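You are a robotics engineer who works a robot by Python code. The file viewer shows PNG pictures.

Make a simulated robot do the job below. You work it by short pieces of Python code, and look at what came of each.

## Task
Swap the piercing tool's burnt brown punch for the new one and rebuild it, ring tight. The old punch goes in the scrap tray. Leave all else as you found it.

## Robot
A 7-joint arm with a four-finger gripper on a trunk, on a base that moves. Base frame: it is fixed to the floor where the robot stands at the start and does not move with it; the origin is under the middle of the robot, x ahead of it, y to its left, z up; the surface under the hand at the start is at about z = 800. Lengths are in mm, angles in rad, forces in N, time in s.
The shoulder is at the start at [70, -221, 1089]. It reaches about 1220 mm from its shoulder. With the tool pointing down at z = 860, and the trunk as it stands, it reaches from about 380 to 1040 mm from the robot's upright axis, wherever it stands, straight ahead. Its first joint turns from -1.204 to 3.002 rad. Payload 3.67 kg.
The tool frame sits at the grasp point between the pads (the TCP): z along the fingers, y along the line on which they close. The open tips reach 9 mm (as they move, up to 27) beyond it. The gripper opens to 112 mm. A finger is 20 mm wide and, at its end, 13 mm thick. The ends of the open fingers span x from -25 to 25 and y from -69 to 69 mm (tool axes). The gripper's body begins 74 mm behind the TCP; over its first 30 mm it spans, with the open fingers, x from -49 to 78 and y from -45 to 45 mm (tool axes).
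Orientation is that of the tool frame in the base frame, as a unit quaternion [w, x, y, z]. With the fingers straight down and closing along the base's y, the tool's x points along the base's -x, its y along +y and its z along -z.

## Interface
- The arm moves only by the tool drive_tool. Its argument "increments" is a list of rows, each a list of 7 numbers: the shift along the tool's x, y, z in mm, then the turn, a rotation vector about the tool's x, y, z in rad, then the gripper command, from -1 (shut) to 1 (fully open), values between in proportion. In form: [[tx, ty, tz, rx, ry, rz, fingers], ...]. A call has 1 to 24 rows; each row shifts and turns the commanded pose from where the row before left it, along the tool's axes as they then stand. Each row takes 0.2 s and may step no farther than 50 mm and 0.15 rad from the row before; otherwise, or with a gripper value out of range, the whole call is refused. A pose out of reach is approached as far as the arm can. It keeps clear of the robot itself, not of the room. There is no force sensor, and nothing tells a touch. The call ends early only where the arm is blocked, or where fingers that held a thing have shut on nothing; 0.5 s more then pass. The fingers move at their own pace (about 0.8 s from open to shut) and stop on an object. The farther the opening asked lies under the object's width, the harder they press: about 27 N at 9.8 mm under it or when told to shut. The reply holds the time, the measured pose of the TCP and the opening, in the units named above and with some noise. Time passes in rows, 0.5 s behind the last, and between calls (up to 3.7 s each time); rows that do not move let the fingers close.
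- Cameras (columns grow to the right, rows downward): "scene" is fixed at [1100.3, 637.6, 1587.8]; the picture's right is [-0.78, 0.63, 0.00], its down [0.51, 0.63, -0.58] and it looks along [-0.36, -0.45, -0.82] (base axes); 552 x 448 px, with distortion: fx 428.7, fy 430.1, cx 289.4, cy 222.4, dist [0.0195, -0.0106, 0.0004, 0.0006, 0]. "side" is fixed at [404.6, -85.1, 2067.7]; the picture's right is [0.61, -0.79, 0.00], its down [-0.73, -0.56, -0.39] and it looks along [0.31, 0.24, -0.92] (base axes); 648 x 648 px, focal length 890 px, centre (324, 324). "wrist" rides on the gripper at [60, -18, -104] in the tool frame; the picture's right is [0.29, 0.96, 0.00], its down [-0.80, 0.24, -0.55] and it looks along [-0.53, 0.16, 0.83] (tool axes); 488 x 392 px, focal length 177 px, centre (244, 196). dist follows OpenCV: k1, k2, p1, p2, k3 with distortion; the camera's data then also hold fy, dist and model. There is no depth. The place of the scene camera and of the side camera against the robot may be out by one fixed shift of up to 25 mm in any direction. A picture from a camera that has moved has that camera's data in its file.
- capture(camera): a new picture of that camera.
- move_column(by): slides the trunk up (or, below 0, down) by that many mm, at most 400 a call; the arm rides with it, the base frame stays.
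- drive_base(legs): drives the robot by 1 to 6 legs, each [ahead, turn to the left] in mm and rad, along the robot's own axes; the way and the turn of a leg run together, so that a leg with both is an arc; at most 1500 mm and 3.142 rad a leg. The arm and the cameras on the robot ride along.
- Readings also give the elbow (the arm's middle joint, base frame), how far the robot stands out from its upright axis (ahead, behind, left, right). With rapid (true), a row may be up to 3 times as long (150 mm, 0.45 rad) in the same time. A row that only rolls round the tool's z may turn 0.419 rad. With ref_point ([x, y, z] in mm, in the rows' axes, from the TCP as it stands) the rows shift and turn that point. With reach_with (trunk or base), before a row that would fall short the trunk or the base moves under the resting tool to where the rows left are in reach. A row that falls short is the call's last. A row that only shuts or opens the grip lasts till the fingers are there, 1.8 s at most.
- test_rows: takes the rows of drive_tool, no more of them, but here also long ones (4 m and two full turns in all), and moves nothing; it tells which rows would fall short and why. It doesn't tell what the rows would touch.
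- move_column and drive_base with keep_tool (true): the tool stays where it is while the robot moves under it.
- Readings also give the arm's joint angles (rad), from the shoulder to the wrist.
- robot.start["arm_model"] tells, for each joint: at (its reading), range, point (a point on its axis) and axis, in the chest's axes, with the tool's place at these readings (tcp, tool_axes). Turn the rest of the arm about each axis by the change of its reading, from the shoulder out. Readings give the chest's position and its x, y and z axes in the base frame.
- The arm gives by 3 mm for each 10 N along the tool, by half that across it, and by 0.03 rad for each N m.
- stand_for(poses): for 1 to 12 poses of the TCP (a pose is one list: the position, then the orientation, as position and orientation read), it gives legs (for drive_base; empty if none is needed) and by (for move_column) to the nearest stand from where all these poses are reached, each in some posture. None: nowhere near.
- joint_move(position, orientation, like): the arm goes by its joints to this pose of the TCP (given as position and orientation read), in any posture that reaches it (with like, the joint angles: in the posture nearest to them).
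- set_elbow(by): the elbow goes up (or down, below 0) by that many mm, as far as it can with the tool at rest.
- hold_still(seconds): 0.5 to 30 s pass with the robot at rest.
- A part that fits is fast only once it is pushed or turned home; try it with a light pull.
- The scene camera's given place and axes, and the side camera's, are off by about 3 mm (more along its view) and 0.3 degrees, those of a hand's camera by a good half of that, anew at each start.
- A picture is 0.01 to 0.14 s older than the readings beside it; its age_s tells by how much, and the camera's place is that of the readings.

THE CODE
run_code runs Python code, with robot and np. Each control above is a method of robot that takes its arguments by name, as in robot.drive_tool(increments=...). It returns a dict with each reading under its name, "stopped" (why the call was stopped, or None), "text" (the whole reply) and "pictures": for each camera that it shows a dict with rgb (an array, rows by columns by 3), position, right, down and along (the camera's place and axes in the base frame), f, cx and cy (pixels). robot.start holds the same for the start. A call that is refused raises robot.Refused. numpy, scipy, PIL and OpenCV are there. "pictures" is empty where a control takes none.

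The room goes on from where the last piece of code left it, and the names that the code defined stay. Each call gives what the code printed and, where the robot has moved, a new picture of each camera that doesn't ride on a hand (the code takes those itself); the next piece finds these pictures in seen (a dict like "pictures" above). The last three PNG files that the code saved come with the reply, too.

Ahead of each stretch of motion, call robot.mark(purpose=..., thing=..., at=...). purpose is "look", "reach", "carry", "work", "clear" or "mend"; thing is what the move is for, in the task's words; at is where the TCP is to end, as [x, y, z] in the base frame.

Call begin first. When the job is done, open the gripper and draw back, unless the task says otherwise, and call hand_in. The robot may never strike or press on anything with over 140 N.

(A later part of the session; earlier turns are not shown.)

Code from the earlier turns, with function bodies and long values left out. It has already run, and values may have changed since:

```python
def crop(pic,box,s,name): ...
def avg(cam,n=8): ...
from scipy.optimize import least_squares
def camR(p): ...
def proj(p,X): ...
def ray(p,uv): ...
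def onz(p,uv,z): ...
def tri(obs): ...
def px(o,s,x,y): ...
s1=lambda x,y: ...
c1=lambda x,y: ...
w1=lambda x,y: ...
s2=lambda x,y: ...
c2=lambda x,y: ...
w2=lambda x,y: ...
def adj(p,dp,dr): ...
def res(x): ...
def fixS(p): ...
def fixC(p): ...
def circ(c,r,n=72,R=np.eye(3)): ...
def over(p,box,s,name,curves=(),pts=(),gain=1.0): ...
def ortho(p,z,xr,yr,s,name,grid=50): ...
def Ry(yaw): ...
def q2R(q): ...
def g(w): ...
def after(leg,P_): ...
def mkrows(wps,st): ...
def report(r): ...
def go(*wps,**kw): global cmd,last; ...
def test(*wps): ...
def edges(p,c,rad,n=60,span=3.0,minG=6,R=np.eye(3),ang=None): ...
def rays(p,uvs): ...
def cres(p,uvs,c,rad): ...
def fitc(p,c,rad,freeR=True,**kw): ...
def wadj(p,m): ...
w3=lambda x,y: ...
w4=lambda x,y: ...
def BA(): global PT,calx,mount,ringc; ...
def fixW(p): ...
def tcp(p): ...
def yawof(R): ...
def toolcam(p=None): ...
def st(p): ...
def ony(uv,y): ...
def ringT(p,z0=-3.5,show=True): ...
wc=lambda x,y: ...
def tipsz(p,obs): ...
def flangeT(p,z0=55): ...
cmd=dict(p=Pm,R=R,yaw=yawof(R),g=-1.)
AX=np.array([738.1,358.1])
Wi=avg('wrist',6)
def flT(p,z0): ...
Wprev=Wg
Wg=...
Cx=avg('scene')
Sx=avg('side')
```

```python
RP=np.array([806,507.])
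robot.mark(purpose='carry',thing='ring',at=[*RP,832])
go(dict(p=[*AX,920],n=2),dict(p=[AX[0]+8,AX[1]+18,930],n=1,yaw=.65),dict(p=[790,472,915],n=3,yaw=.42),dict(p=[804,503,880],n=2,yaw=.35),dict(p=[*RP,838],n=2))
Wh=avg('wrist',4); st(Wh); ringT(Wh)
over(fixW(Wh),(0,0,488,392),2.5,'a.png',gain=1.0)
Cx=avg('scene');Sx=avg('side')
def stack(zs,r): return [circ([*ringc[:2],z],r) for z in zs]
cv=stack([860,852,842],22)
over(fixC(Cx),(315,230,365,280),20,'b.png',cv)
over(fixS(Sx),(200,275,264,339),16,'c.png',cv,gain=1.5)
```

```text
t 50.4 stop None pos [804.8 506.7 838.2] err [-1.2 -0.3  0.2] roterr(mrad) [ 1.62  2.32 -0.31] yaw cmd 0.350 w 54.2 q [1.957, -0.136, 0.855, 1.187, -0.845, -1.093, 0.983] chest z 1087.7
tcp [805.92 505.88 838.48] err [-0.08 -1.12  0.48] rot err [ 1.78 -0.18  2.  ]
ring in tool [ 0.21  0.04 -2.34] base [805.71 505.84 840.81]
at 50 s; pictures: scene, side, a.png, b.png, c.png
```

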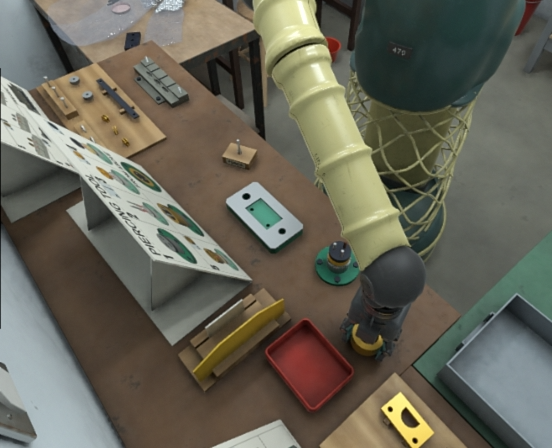

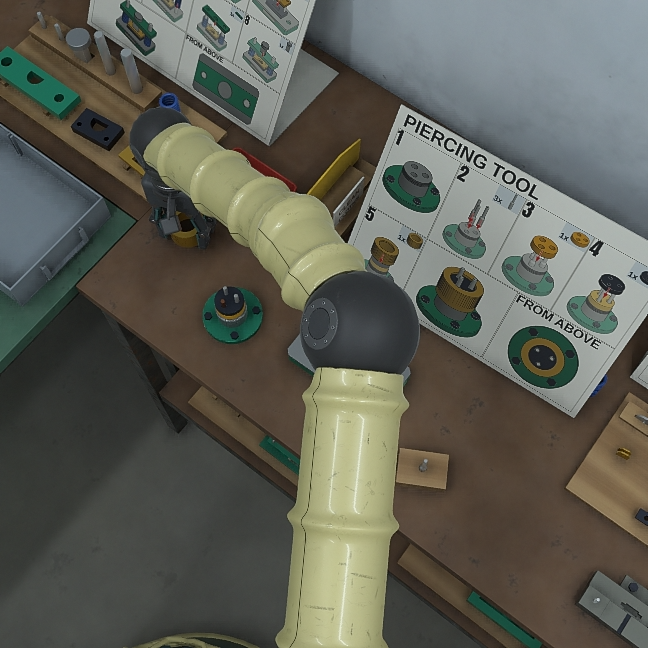

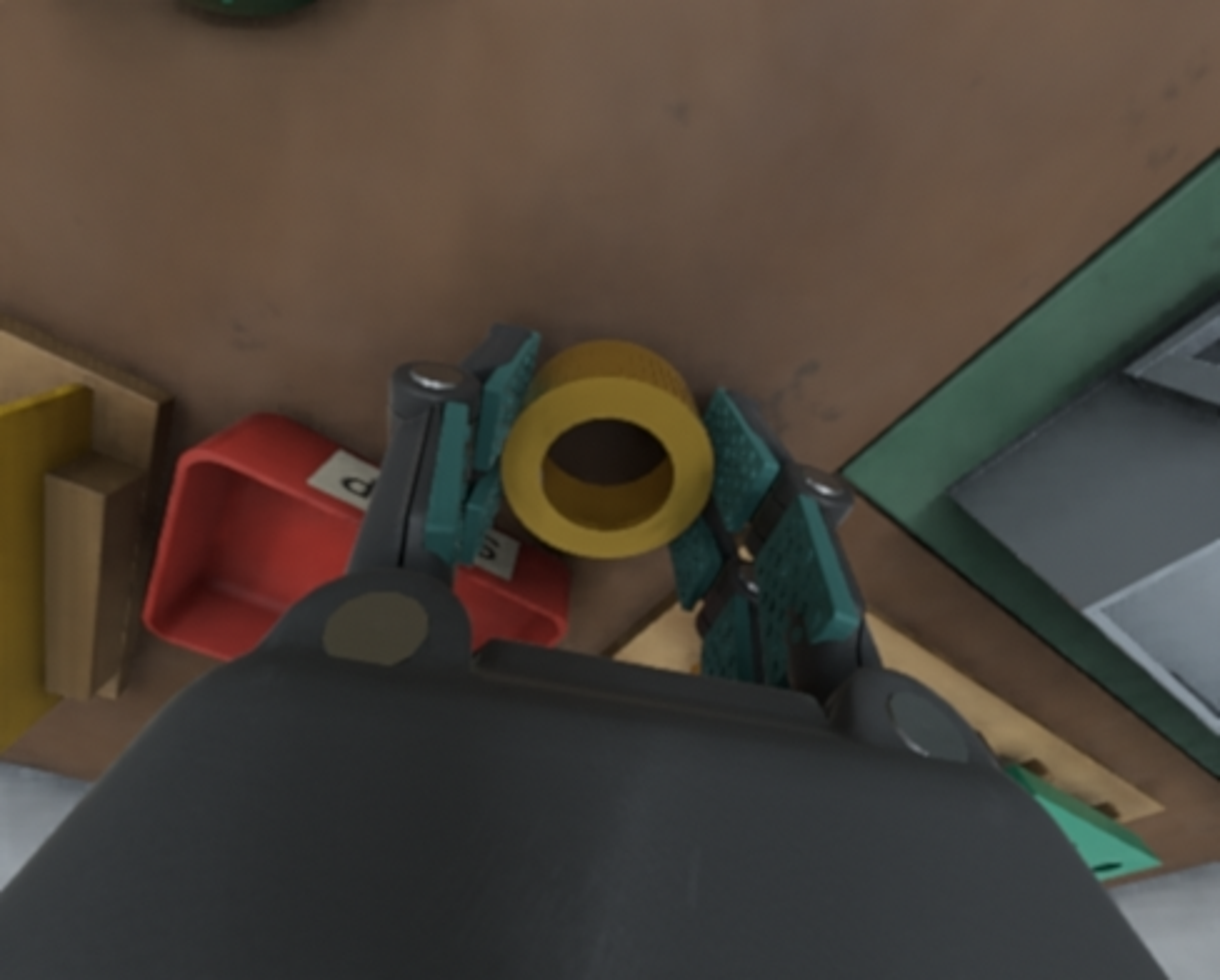

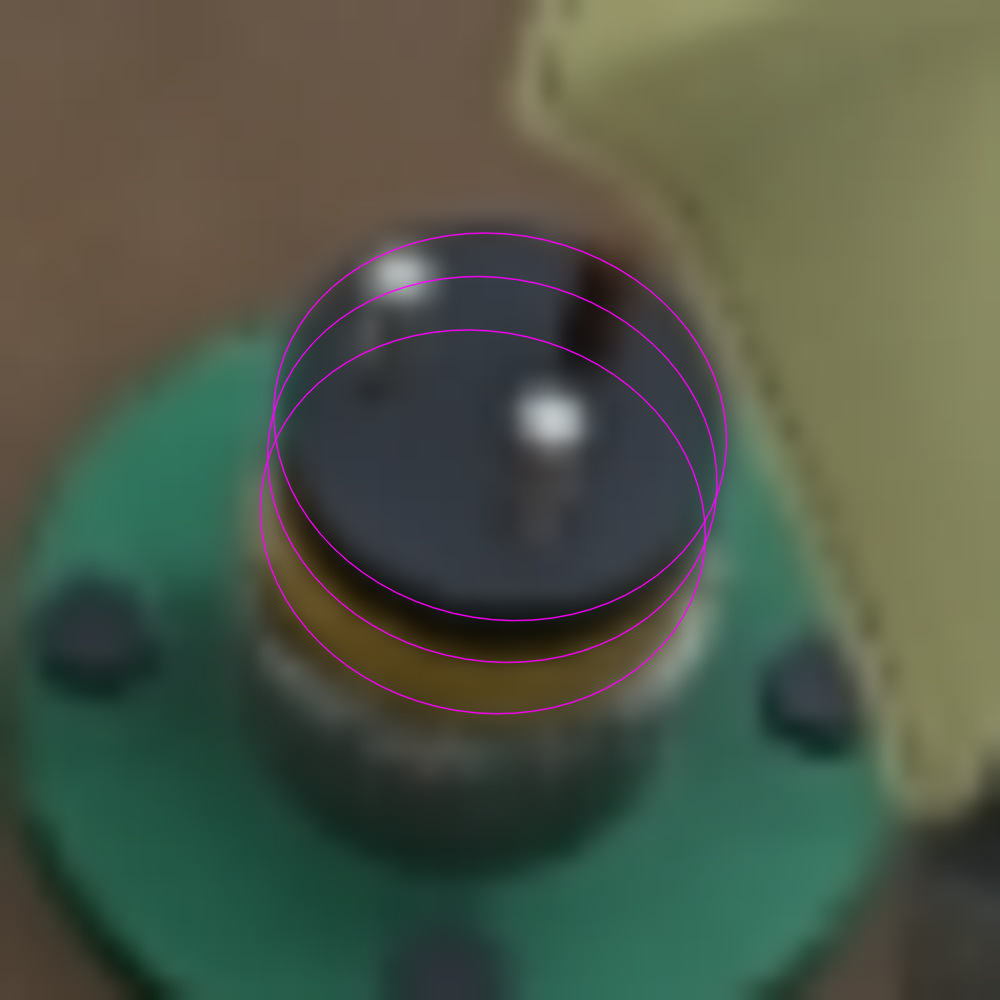

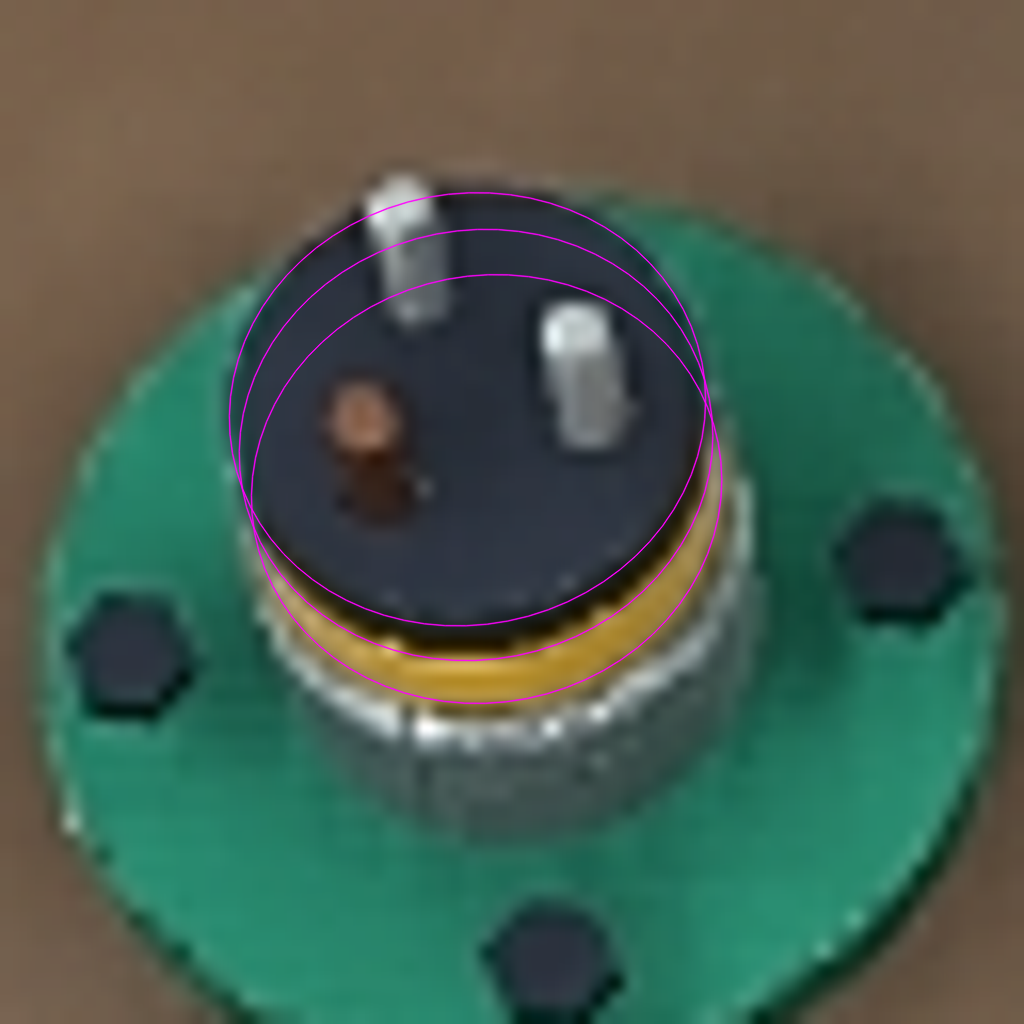

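```python
Sstack,Cstack=Sx,Cx
go(dict(p=[*RP,829.5],n=2))
Wh=avg('wrist',4); st(Wh); ringT(Wh)
Cx=avg('scene')
over(fixW(Wh),(180,110,330,260),7,'a.png',gain=1.5)
over(fixC(Cx),(335,310,405,375),15,'b.png',gain=1.3)
```

```text
t 51.0 stop None pos [806.2 507.4 829.3] err [ 0.2  0.4 -0.2] roterr(mrad) [ 3.24  4.63 -0.31] yaw cmd 0.350 w 54.2 q [1.95, -0.14, 0.85, 1.183, -0.846, -1.086, 0.981] chest z 1087.6
tcp [806.43 507.17 830.04] err [0.43 0.17 0.54] rot err [1.2  2.08 0.85]
ring in tool [ 0.16  0.07 -2.25] base [806.26 507.17 832.29]
at 51 s; pictures: scene, side, a.png, b.png
```

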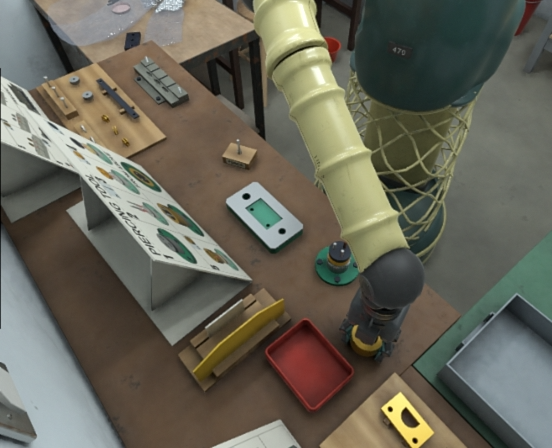

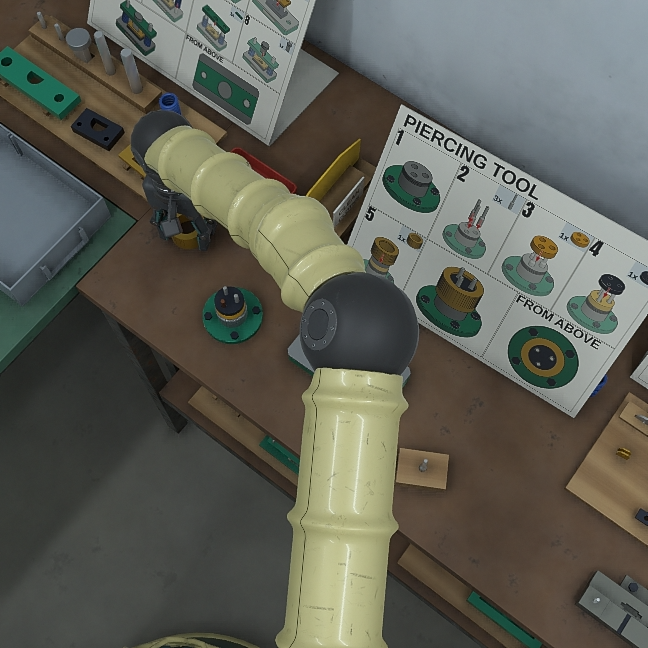

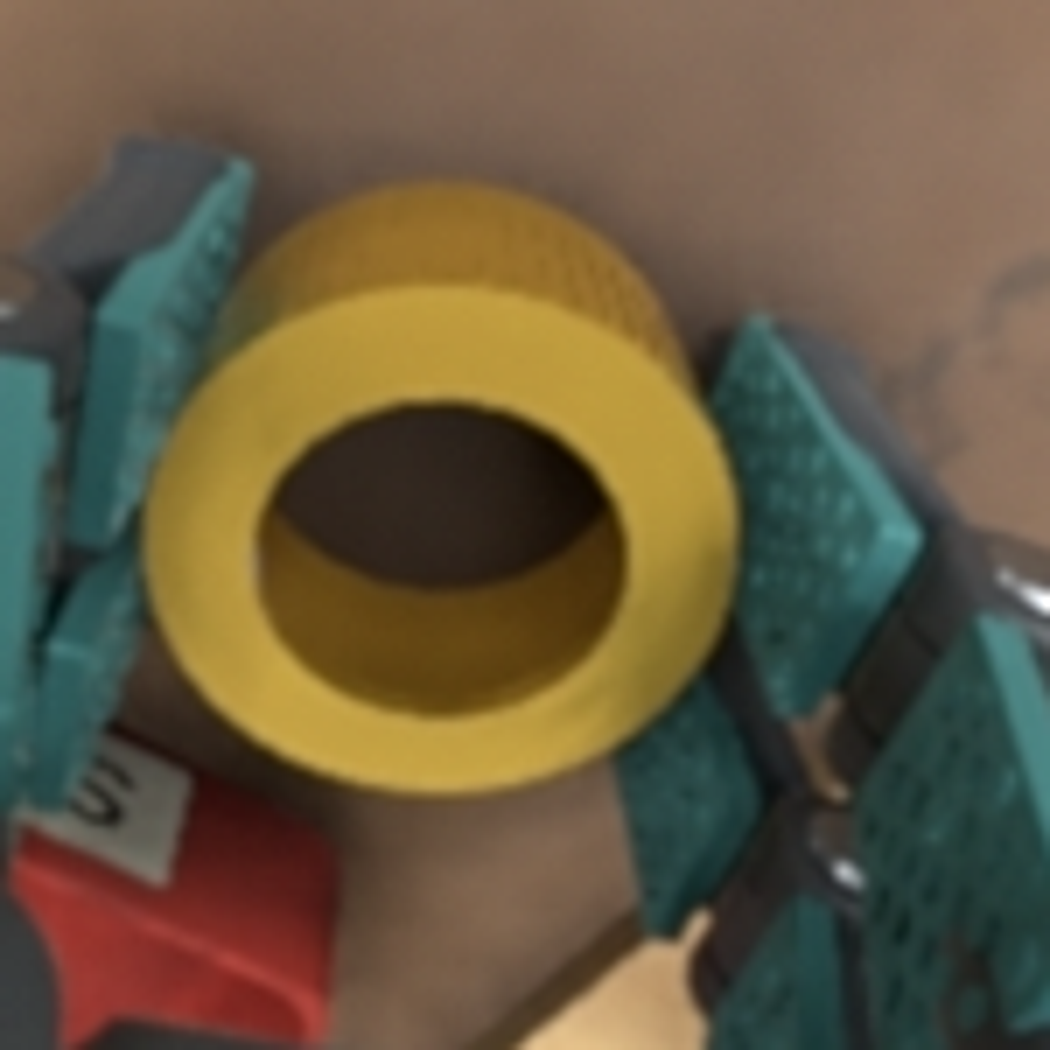

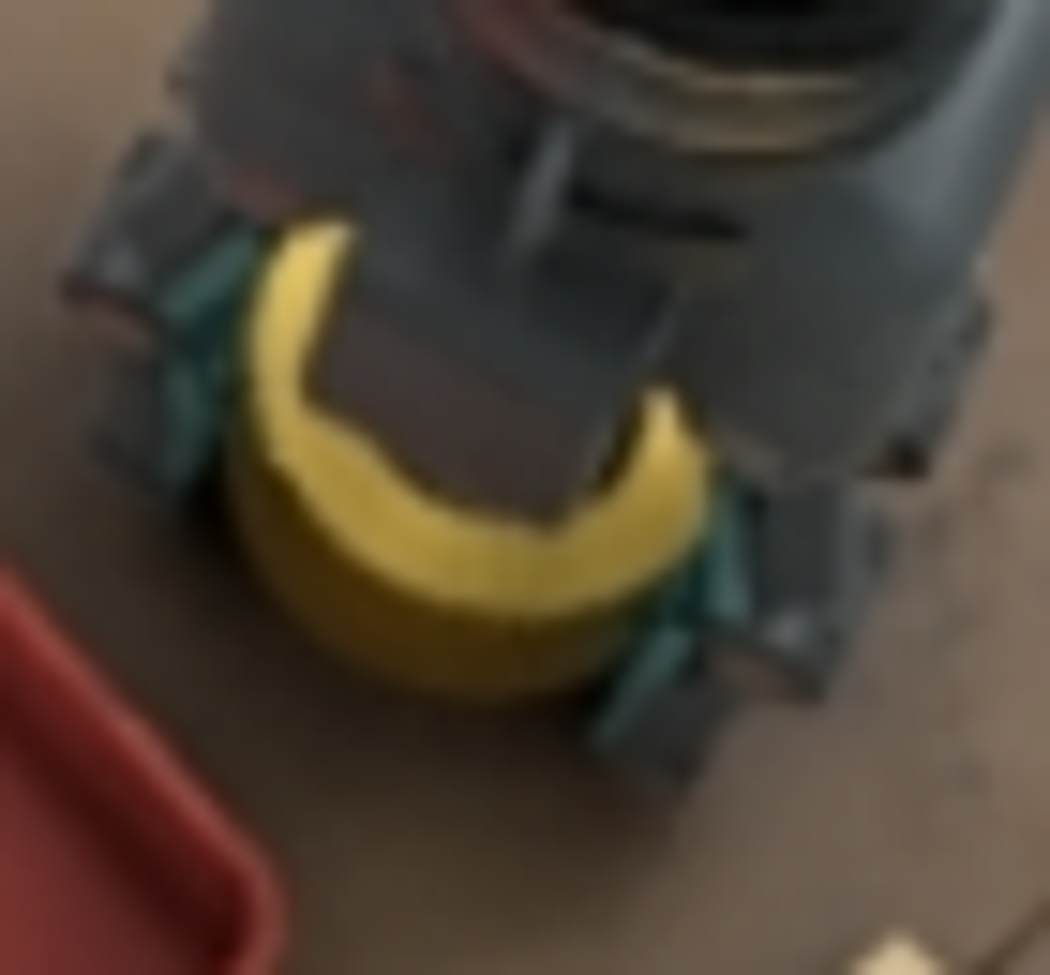

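```python
Wheld=Wh
robot.mark(purpose='clear',thing='ring',at=[*RP,828.5])
go(dict(p=[*RP,828.5],n=1),dict(w=68,n=1))
Wh=avg('wrist',4); st(Wh); ringrel=ringT(Wh); ringcmd=dict(cmd)
T=toolcam()
def pad(w,z,sgn):
    return np.array([[25,sgn*w/2,z-45],[25,sgn*w/2,z],[5,sgn*w/2,z],[5,sgn*w/2,z-45]]),np.array([[-25,sgn*w/2,z-45],[-25,sgn*w/2,z],[-5,sgn*w/2,z],[-5,sgn*w/2,z-45]])
over(toolcam(Wh),(170,110,330,260),7,'a.png',[*pad(68,23.5,1),*pad(68,23.5,-1)],gain=1.5)
over(toolcam(Wheld),(170,110,330,260),7,'b.png',[*pad(54.2,25.5,1),*pad(54.2,25.5,-1),circ([0,0,30],28.75),circ([0,0,30],24)],gain=1.5)
```

```text
t 51.6 stop None pos [806.9 506.3 828.8] err [ 0.9 -0.7  0.3] roterr(mrad) [ 3.24  4.63 -0.31] yaw cmd 0.350 w 68.0 q [1.948, -0.14, 0.848, 1.182, -0.846, -1.084, 0.979] chest z 1087.7
tcp [805.94 507.67 829.38] err [-0.06  0.67  0.88] rot err [2.42 0.2  0.5 ]
ring in tool [ 0.77 -0.1  -3.92] base [805.26 507.31 833.3 ]
at 52 s; pictures: scene, side, a.png, b.png
```

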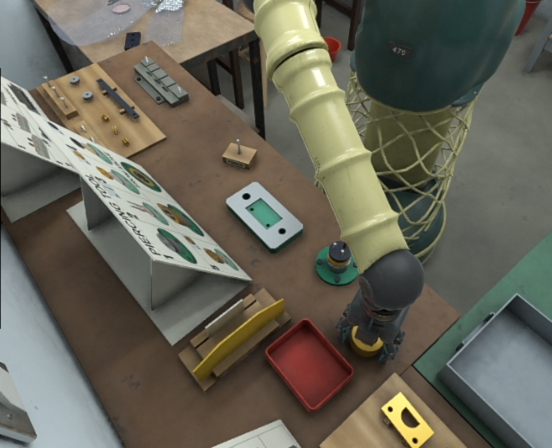

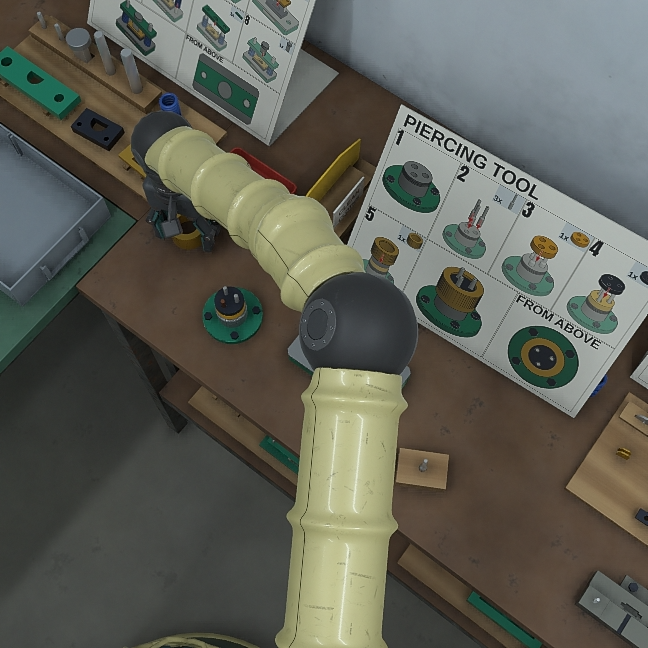

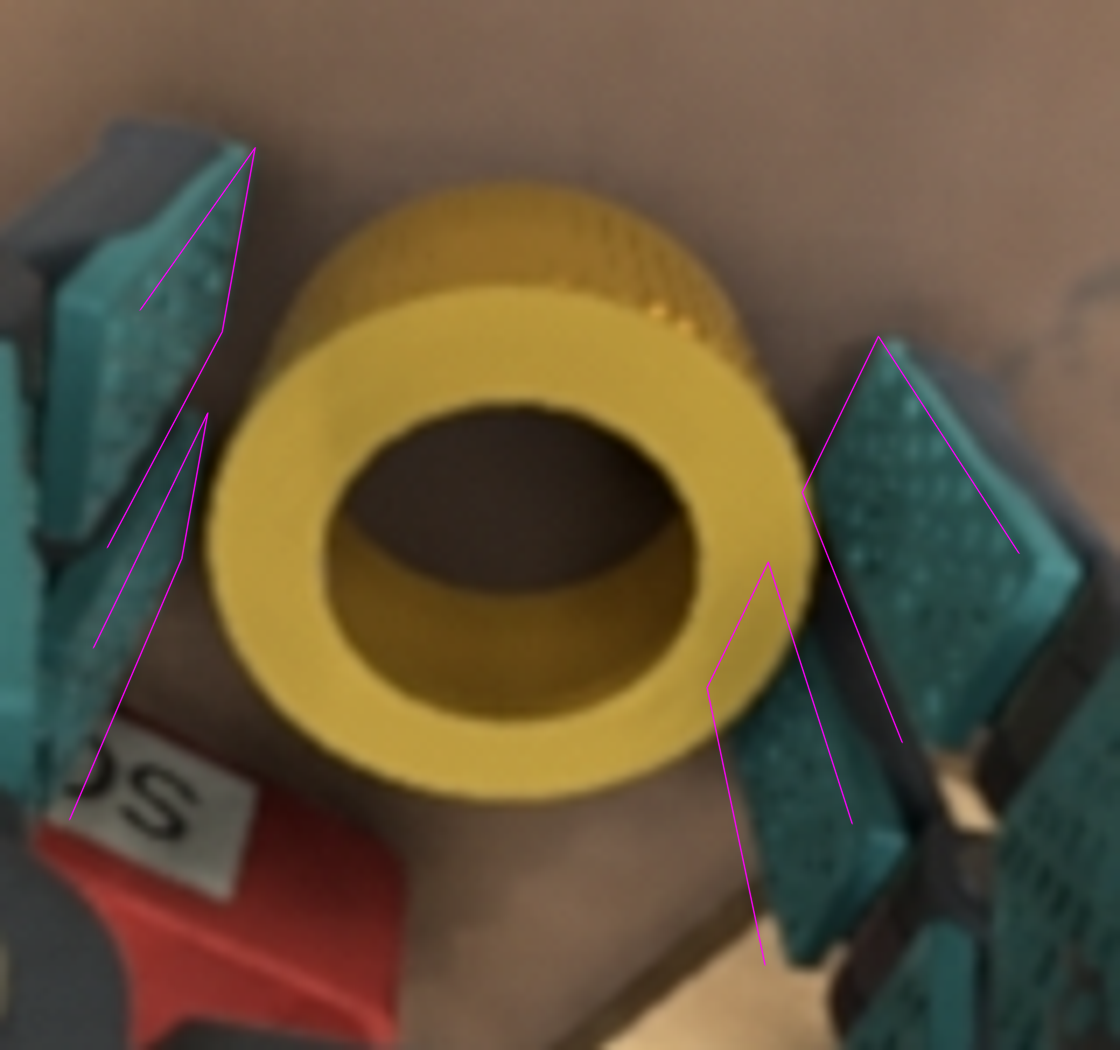

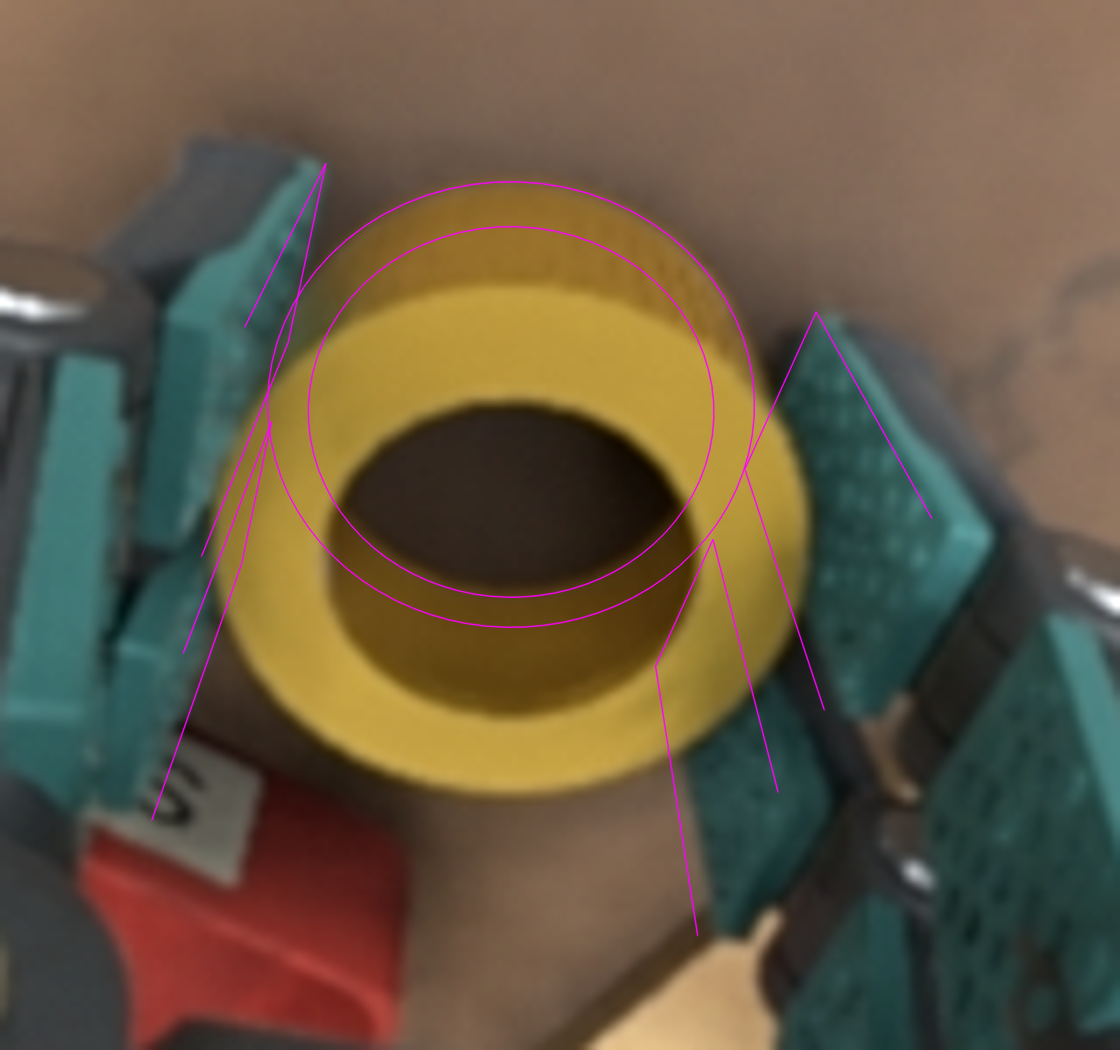

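```python
robot.mark(purpose='reach',thing='black disc of the piercing tool',at=[*AX,883])
go(dict(p=[*RP,868],n=2),dict(p=[797,487,900],n=1),dict(p=[752,388,922],n=3,w=58),dict(p=[740,362,912],n=1),dict(p=[*AX,884],n=2))
Wj=avg('wrist',8); st(Wj); fl=flT(Wj,75); print(fl)
q=toolcam(Wj)
for z in (20,22,24): print(z,fitc(q,[0,0,z],22,span=3)[:2])
over(q,(180,110,320,240),8,'a.png',gain=1.7)
```

```text
t 53.9 stop None pos [738.  357.  884.5] err [-0.1 -1.1  0.5] roterr(mrad) [ 0.    0.   -0.31] yaw cmd 0.350 w 58.0 q [2.196, 0.087, 0.813, 1.707, -0.887, -0.935, 1.124] chest z 1087.7
tcp [738.79 358.3  885.29] err [0.69 0.2  1.29] rot err [ 1.44 -0.74 -0.88]
[-0.32  0.42 75.44]
20 (array([ 0.78,  0.2 , 20.  ]), np.float64(21.43059304905319))
22 (array([-0.2,  0.5, 22. ]), np.float64(21.773531241765667))
24 (array([-1.18,  0.79, 24.  ]), np.float64(22.124227715744794))
at 54 s; pictures: scene, side, a.png
```

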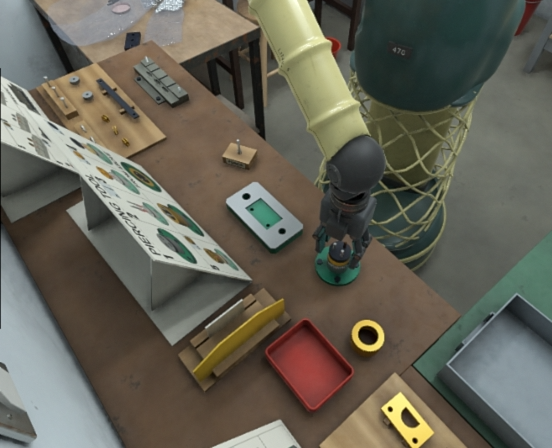

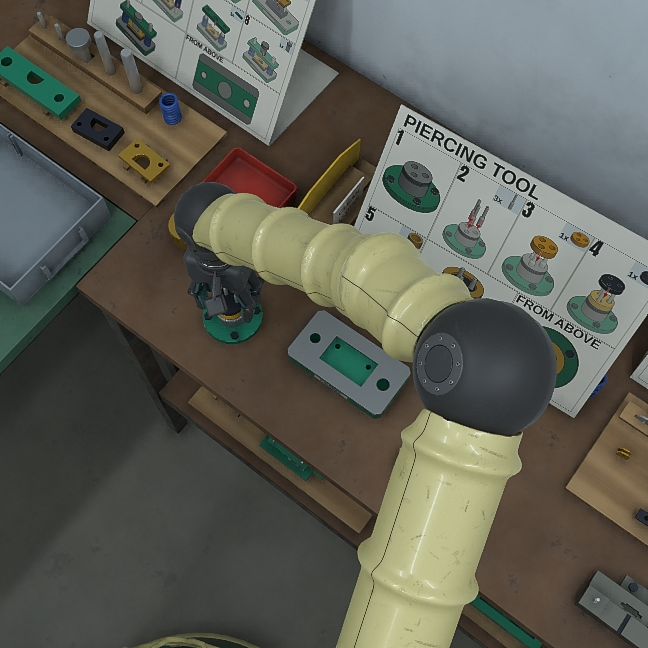

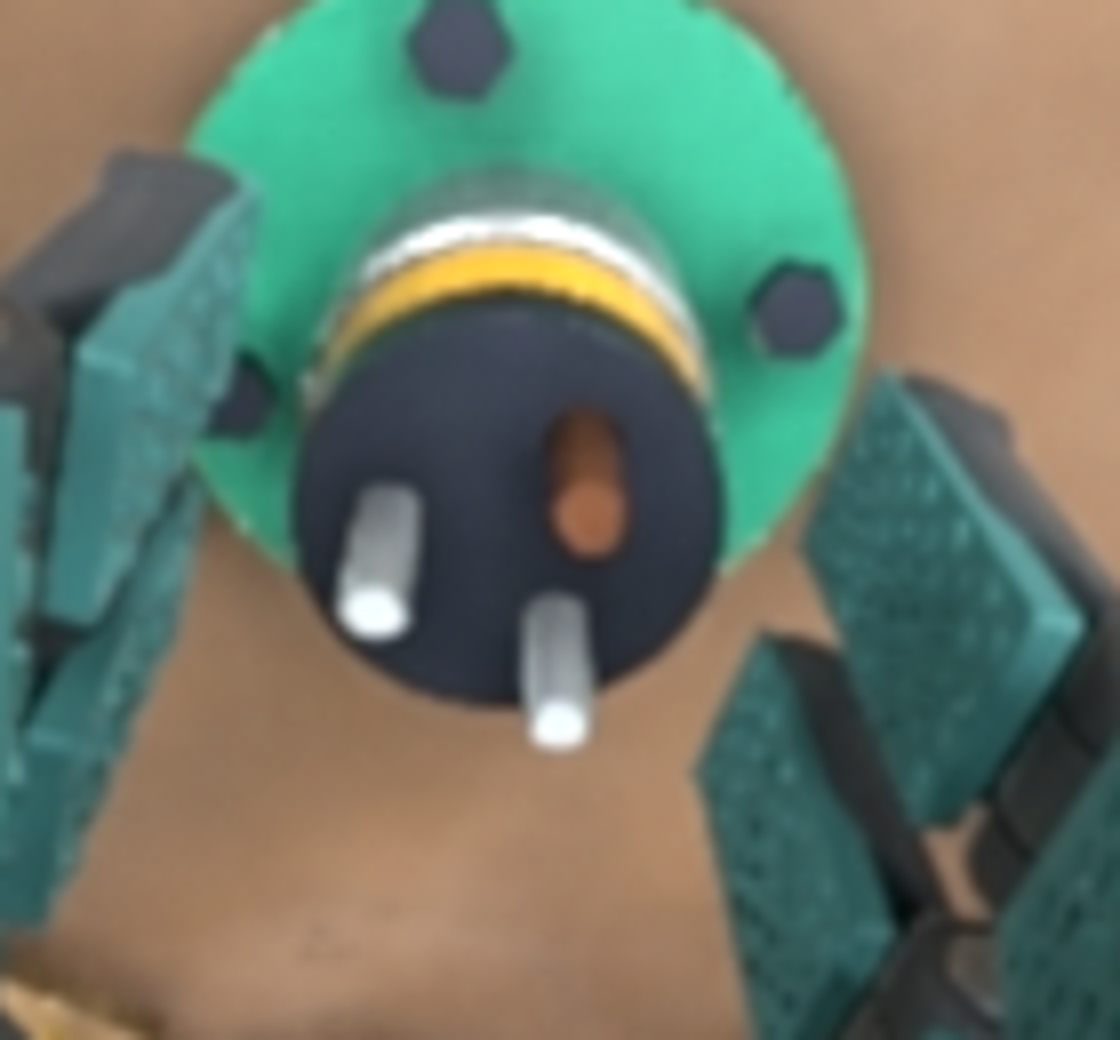

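```python
wj=lambda x,y:px((180,110),8,x,y)
def zedge(uv,c,rad,near=True):
    d=ray(T,uv); o=T['position']; a=d[:2]@d[:2]; b=2*d[:2]@(o[:2]-c); cc=(o[:2]-c)@(o[:2]-c)-rad**2
    t=(-b+(-1 if near else 1)*np.sqrt(b*b-4*a*cc))/2/a; return (o+t*d)[2]
for z in (21,22,23): print(z,fitc(q,[0,0,z],21.5,span=2,ang=(1.1,4.6))[:2])
c=np.array([-.3,.45])
for rad in (21.3,21.7): print(rad,[round(zedge(wj(512,y),c,rad),1) for y in (305,287,243)],zedge(wj(508,708),c,rad,False))
def onx(uv,x):
    d=ray(T,uv); return T['position']+d*(x-T['position'][0])/d[0]
for uv in ((883,371),(803,545),(761,635),(694,772)): print(ony(wj(*uv),29))
print(ony(wj(263,190),-29))
Rv=Ry(.35)
for k,uv in dict(pA=(558,725),pB=(375,613),pBrown=(589,519)).items():
    d=Rv.T@np.r_[PT[k][:2]-ringc[:2],0]
    o=least_squares(lambda z:proj(q,np.r_[c,z[0]]+d)[0]-wj(*uv),[4]); print(k,o.x,o.fun)
```

```text
21 (array([ 0.08,  0.43, 21.  ]), np.float64(21.465599380801073))
22 (array([-0.42,  0.59, 22.  ]), np.float64(21.633690730690777))
23 (array([-0.9 ,  0.73, 23.  ]), np.float64(21.81278465838235))
21.3 [np.float64(26.1), np.float64(31.4), np.float64(45.9)] 21.585800263801517
21.7 [np.float64(24.9), np.float64(30.1), np.float64(44.5)] 22.168372941565366
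[25.65 29.   21.57]
[ 6.9  29.   21.19]
[-4.03 29.   21.14]
[-23.18  29.    21.91]
[ 25.75 -29.    19.39]
pA [3.48] [-0.07  0.  ]
pB [3.49] [-0.4  -0.06]
pBrown [4.19] [-0.38  0.04]
at 54 s; pictures: none, as the robot has not moved
```

```python
for uv,y in [((828,439),56),((793,492),56),((772,521),56),((749,560),56),((770,410),42),((741,462),42),((724,491),42),((703,530),42)]:
    print(y,ony(np.array(uv)/2.5,y),ony(np.array(uv)/2.5,y+.8))
for uv in ((883,371),(803,545),(761,635),(694,772)): print(29,ony(wj(*uv),29.8))
print(ony(px((120,60),4,533,343),0), onx(px((120,60),4,533,343),25))
# knuckle centre (near left finger), openings 112, 84, 76, 54.8, 0
for w_,uv in [(112,np.array((190,358))/2.5),(84,np.array((335,361))/2.5),(76,wc(106,262)),(54.8,wc(220,279)),(0,px((120,60),4,455,430))]:
    print(w_,onx(uv,25),onx(uv,27.5))
```

```text
56 [25.7  56.    5.66] [25.31 56.8   6.84]
56 [ 6.98 56.    6.06] [ 6.38 56.8   7.24]
56 [-5.34 56.    7.14] [-6.06 56.8   8.34]
56 [-21.79  56.     6.25] [-22.7   56.8    7.44]
42 [25.46 42.   16.68] [24.98 42.8  18.29]
42 [ 6.81 42.   17.26] [ 6.07 42.8  18.87]
42 [-5.33 42.   18.15] [-6.22 42.8  19.78]
42 [-22.68  42.    18.21] [-23.81  42.8   19.84]
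29 [25.04 29.8  23.7 ]
29 [ 5.97 29.8  23.32]
29 [-5.15 29.8  23.27]
29 [-24.63  29.8   24.05]
[25.49  0.   20.7 ] [25.    0.24 22.39]
112 [ 25.   -71.12 -39.03] [ 27.5  -67.51 -43.43]
84 [ 25.   -56.8  -27.21] [ 27.5  -54.16 -32.41]
76 [ 25.   -52.6  -24.92] [ 27.5  -50.25 -30.28]
54.8 [ 25.   -41.25 -21.06] [ 27.5  -39.67 -26.68]
0 [ 25.   -12.09 -22.77] [ 27.5  -12.49 -28.27]
at 54 s; pictures: none, as the robot has not moved
```

```python
def rel(dx=0,dy=0,dz=0): return cmd['p']+Ry(cmd['yaw'])@np.array([dx,dy,dz])
tp=rel(-.3,.45,2)
robot.mark(purpose='reach',thing='black disc',at=list(tp))
go(dict(p=tp,n=1,w=50),dict(w=0,n=1))
WB0=avg('wrist',8); st(WB0); print(flT(WB0,73.5)); blackcmd=dict(cmd)
robot.mark(purpose='carry',thing='black disc',at=[738,485,828])
go(dict(p=rel(dz=-7),n=2))
WB1=avg('wrist',8); st(WB1); print(flT(WB1,80.5))
over(WB0,(180,110,320,240),8,'a.png',gain=1.7)
over(WB1,(180,110,320,240),8,'b.png',gain=1.7)
Cx=avg('scene');over(fixC(Cx),(305,215,375,295),13,'c.png',gain=1.4)
```

```text
t 55.0 stop None pos [737.1 357.7 882.1] err [-1.13 -0.93  0.1 ] roterr(mrad) [ 1.97  0.35 -0.31] yaw cmd 0.350 w 42.4 q [2.189, 0.091, 0.82, 1.705, -0.895, -0.939, 1.131] chest z 1087.7
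tcp [738.64 358.77 883.42] err [0.41 0.14 1.42] rot err [ 0.11  1.69 -0.87]
[-0.58 -0.08 74.63]
t 56.0 stop None pos [738.5 358.1 889. ] err [ 0.27 -0.53  0.  ] roterr(mrad) [ 0.    0.   -0.31] yaw cmd 0.350 w 42.4 q [2.196, 0.093, 0.824, 1.703, -0.888, -0.948, 1.124] chest z 1087.7
tcp [738.56 358.55 889.79] err [ 0.33 -0.07  0.79] rot err [-0.04  2.23 -2.85]
[ 0.25 -0.34 79.74]
at 56 s; pictures: scene, side, a.png, b.png, c.png
```

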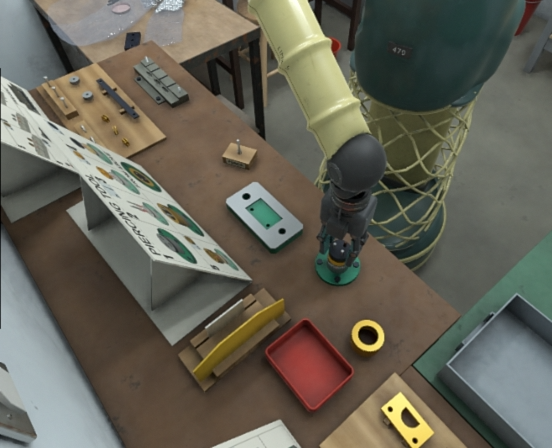

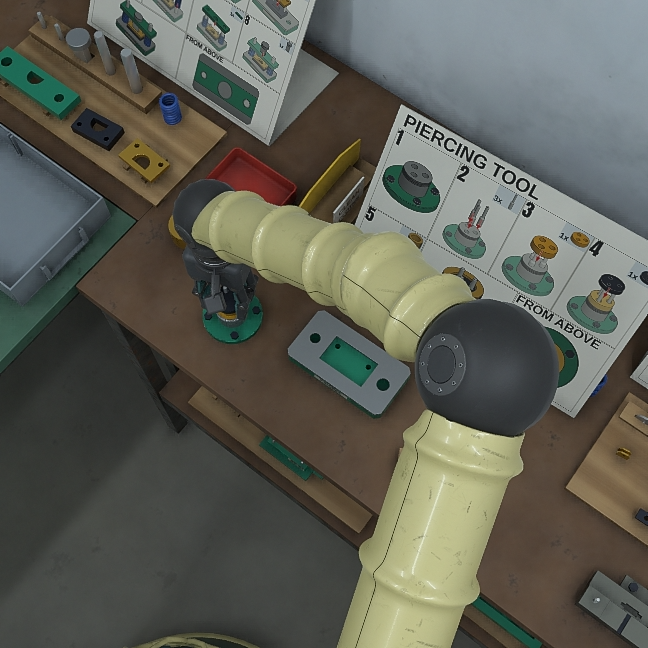

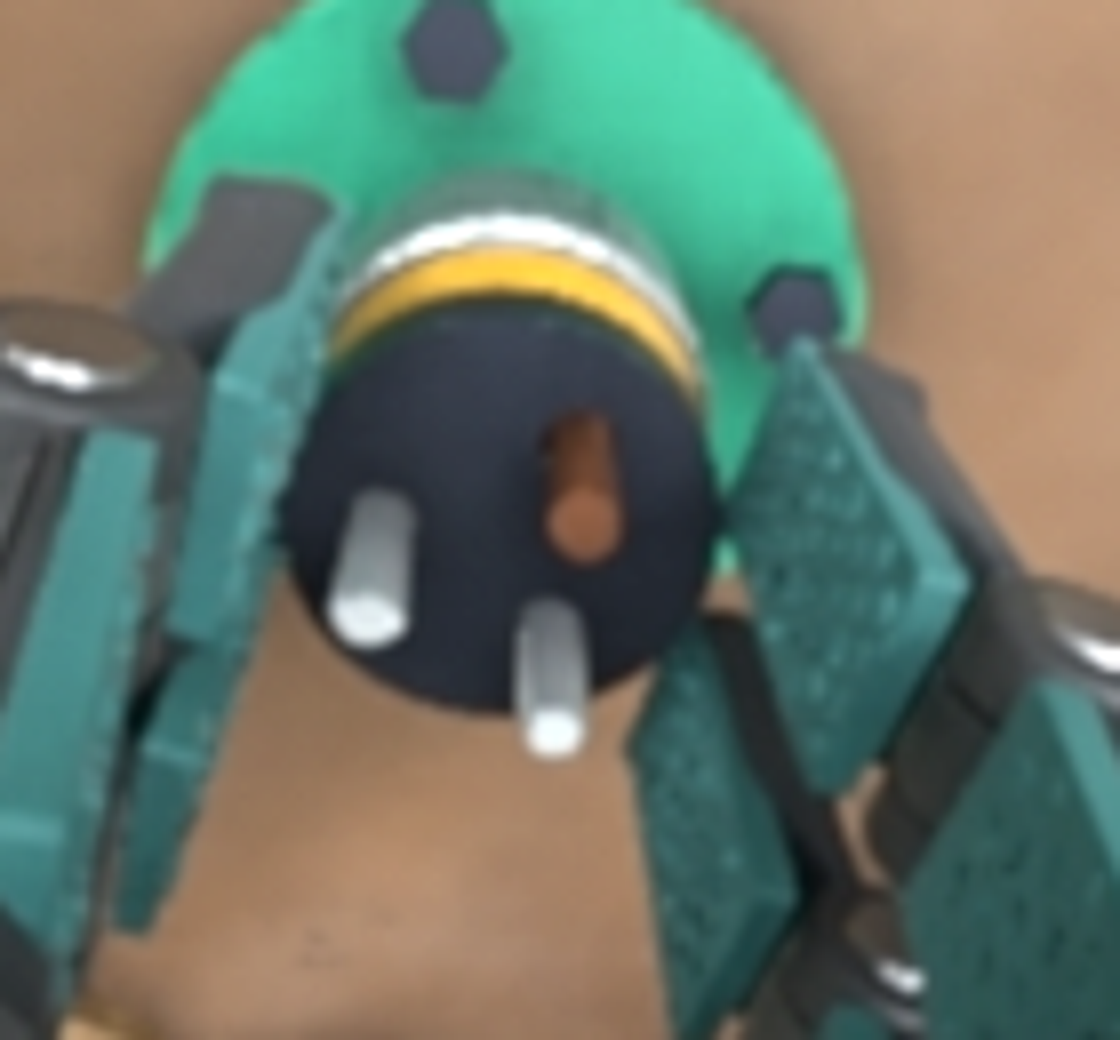

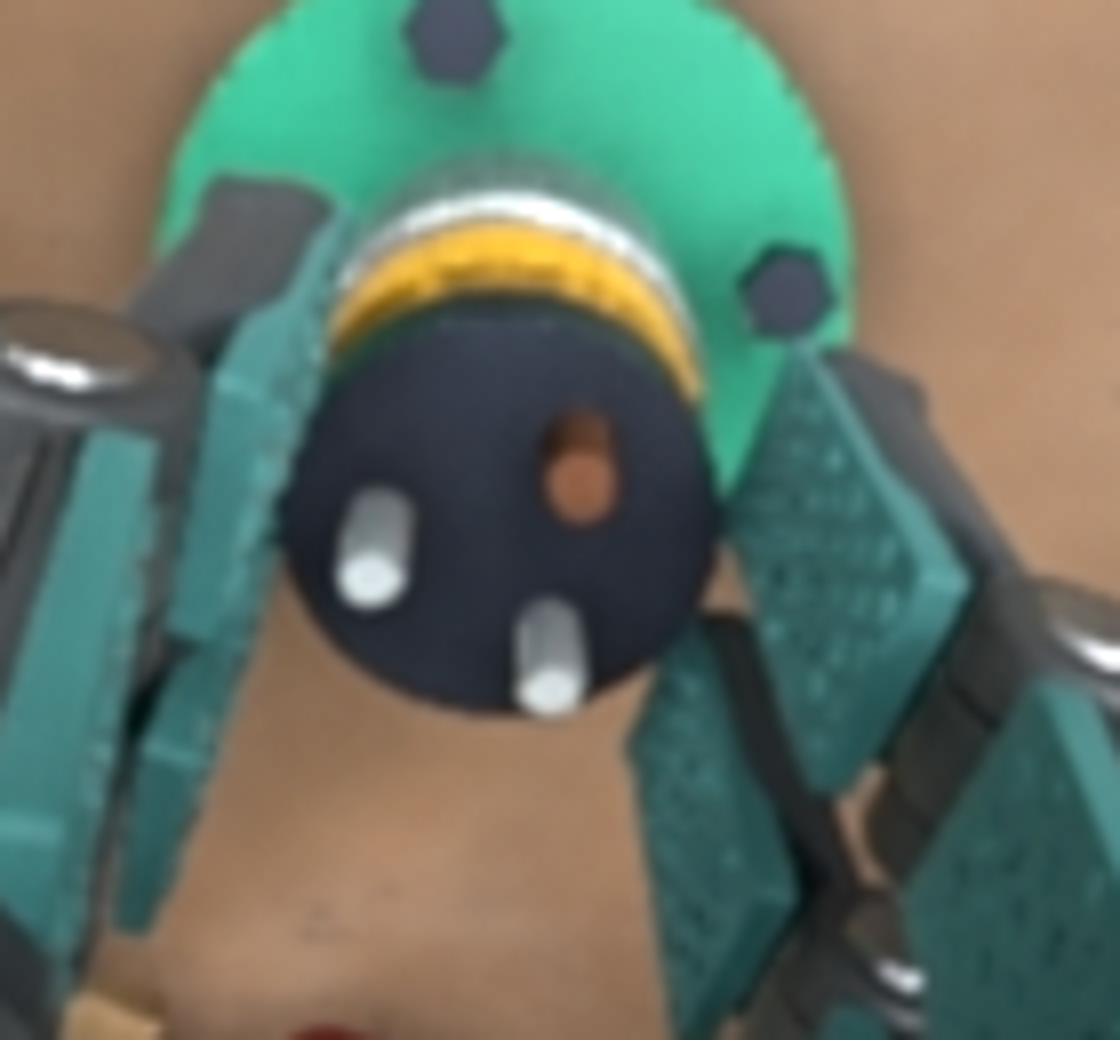

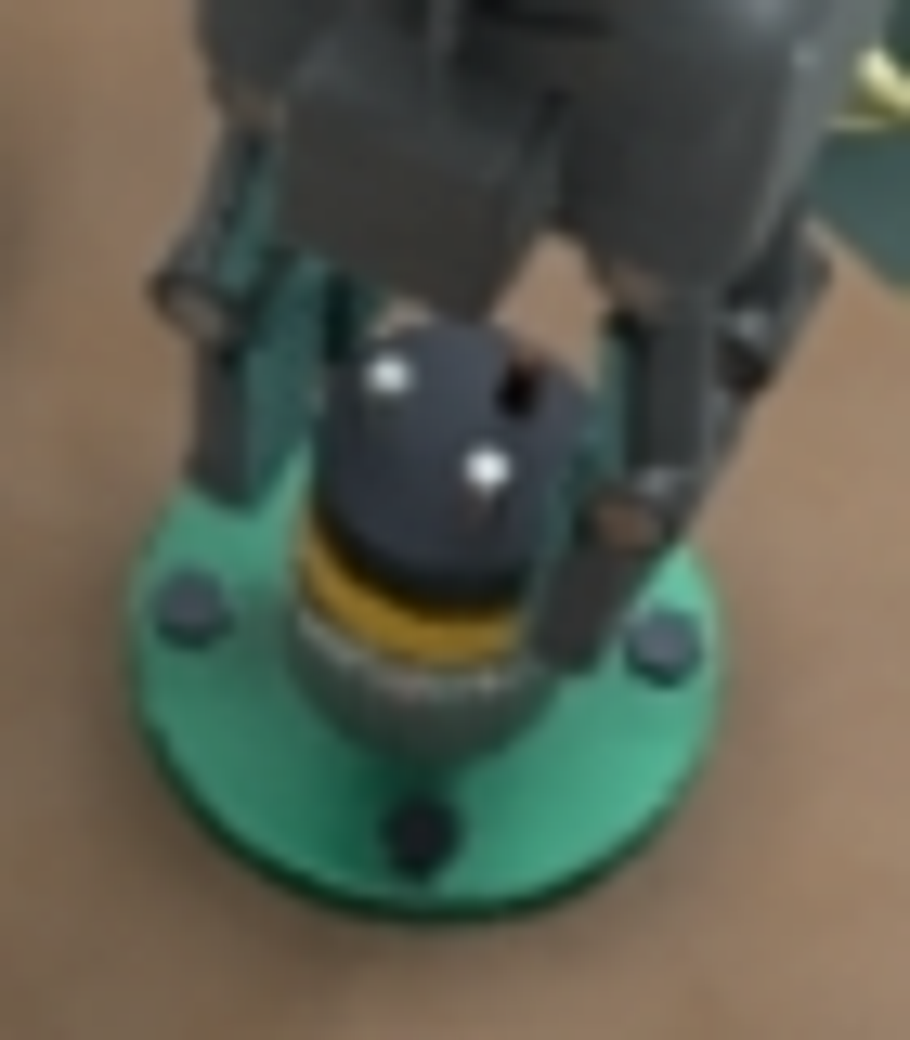

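```python
bx=cmd['p'][:2].copy()
go(dict(p=[*bx,912],n=4))
WB2=avg('wrist',8); st(WB2); print(flT(WB2,103))
over(WB2,(180,95,320,225),8,'a.png',gain=1.9)
Cx=avg('scene');over(fixC(Cx),(305,210,375,290),13,'c.png',gain=1.4)
```

```text
t 57.2 stop None pos [737.1 357.6 912.8] err [-1.13 -1.03  0.8 ] roterr(mrad) [ 1.97  0.35 -0.31] yaw cmd 0.350 w 42.4 q [2.224, 0.099, 0.836, 1.7, -0.862, -0.976, 1.11] chest z 1087.7
tcp [737.97 359.41 912.11] err [-0.26  0.79  0.11] rot err [-0.43  1.4  -0.78]
[  0.15  -0.66 103.91]
at 57 s; pictures: scene, side, a.png, c.png
```

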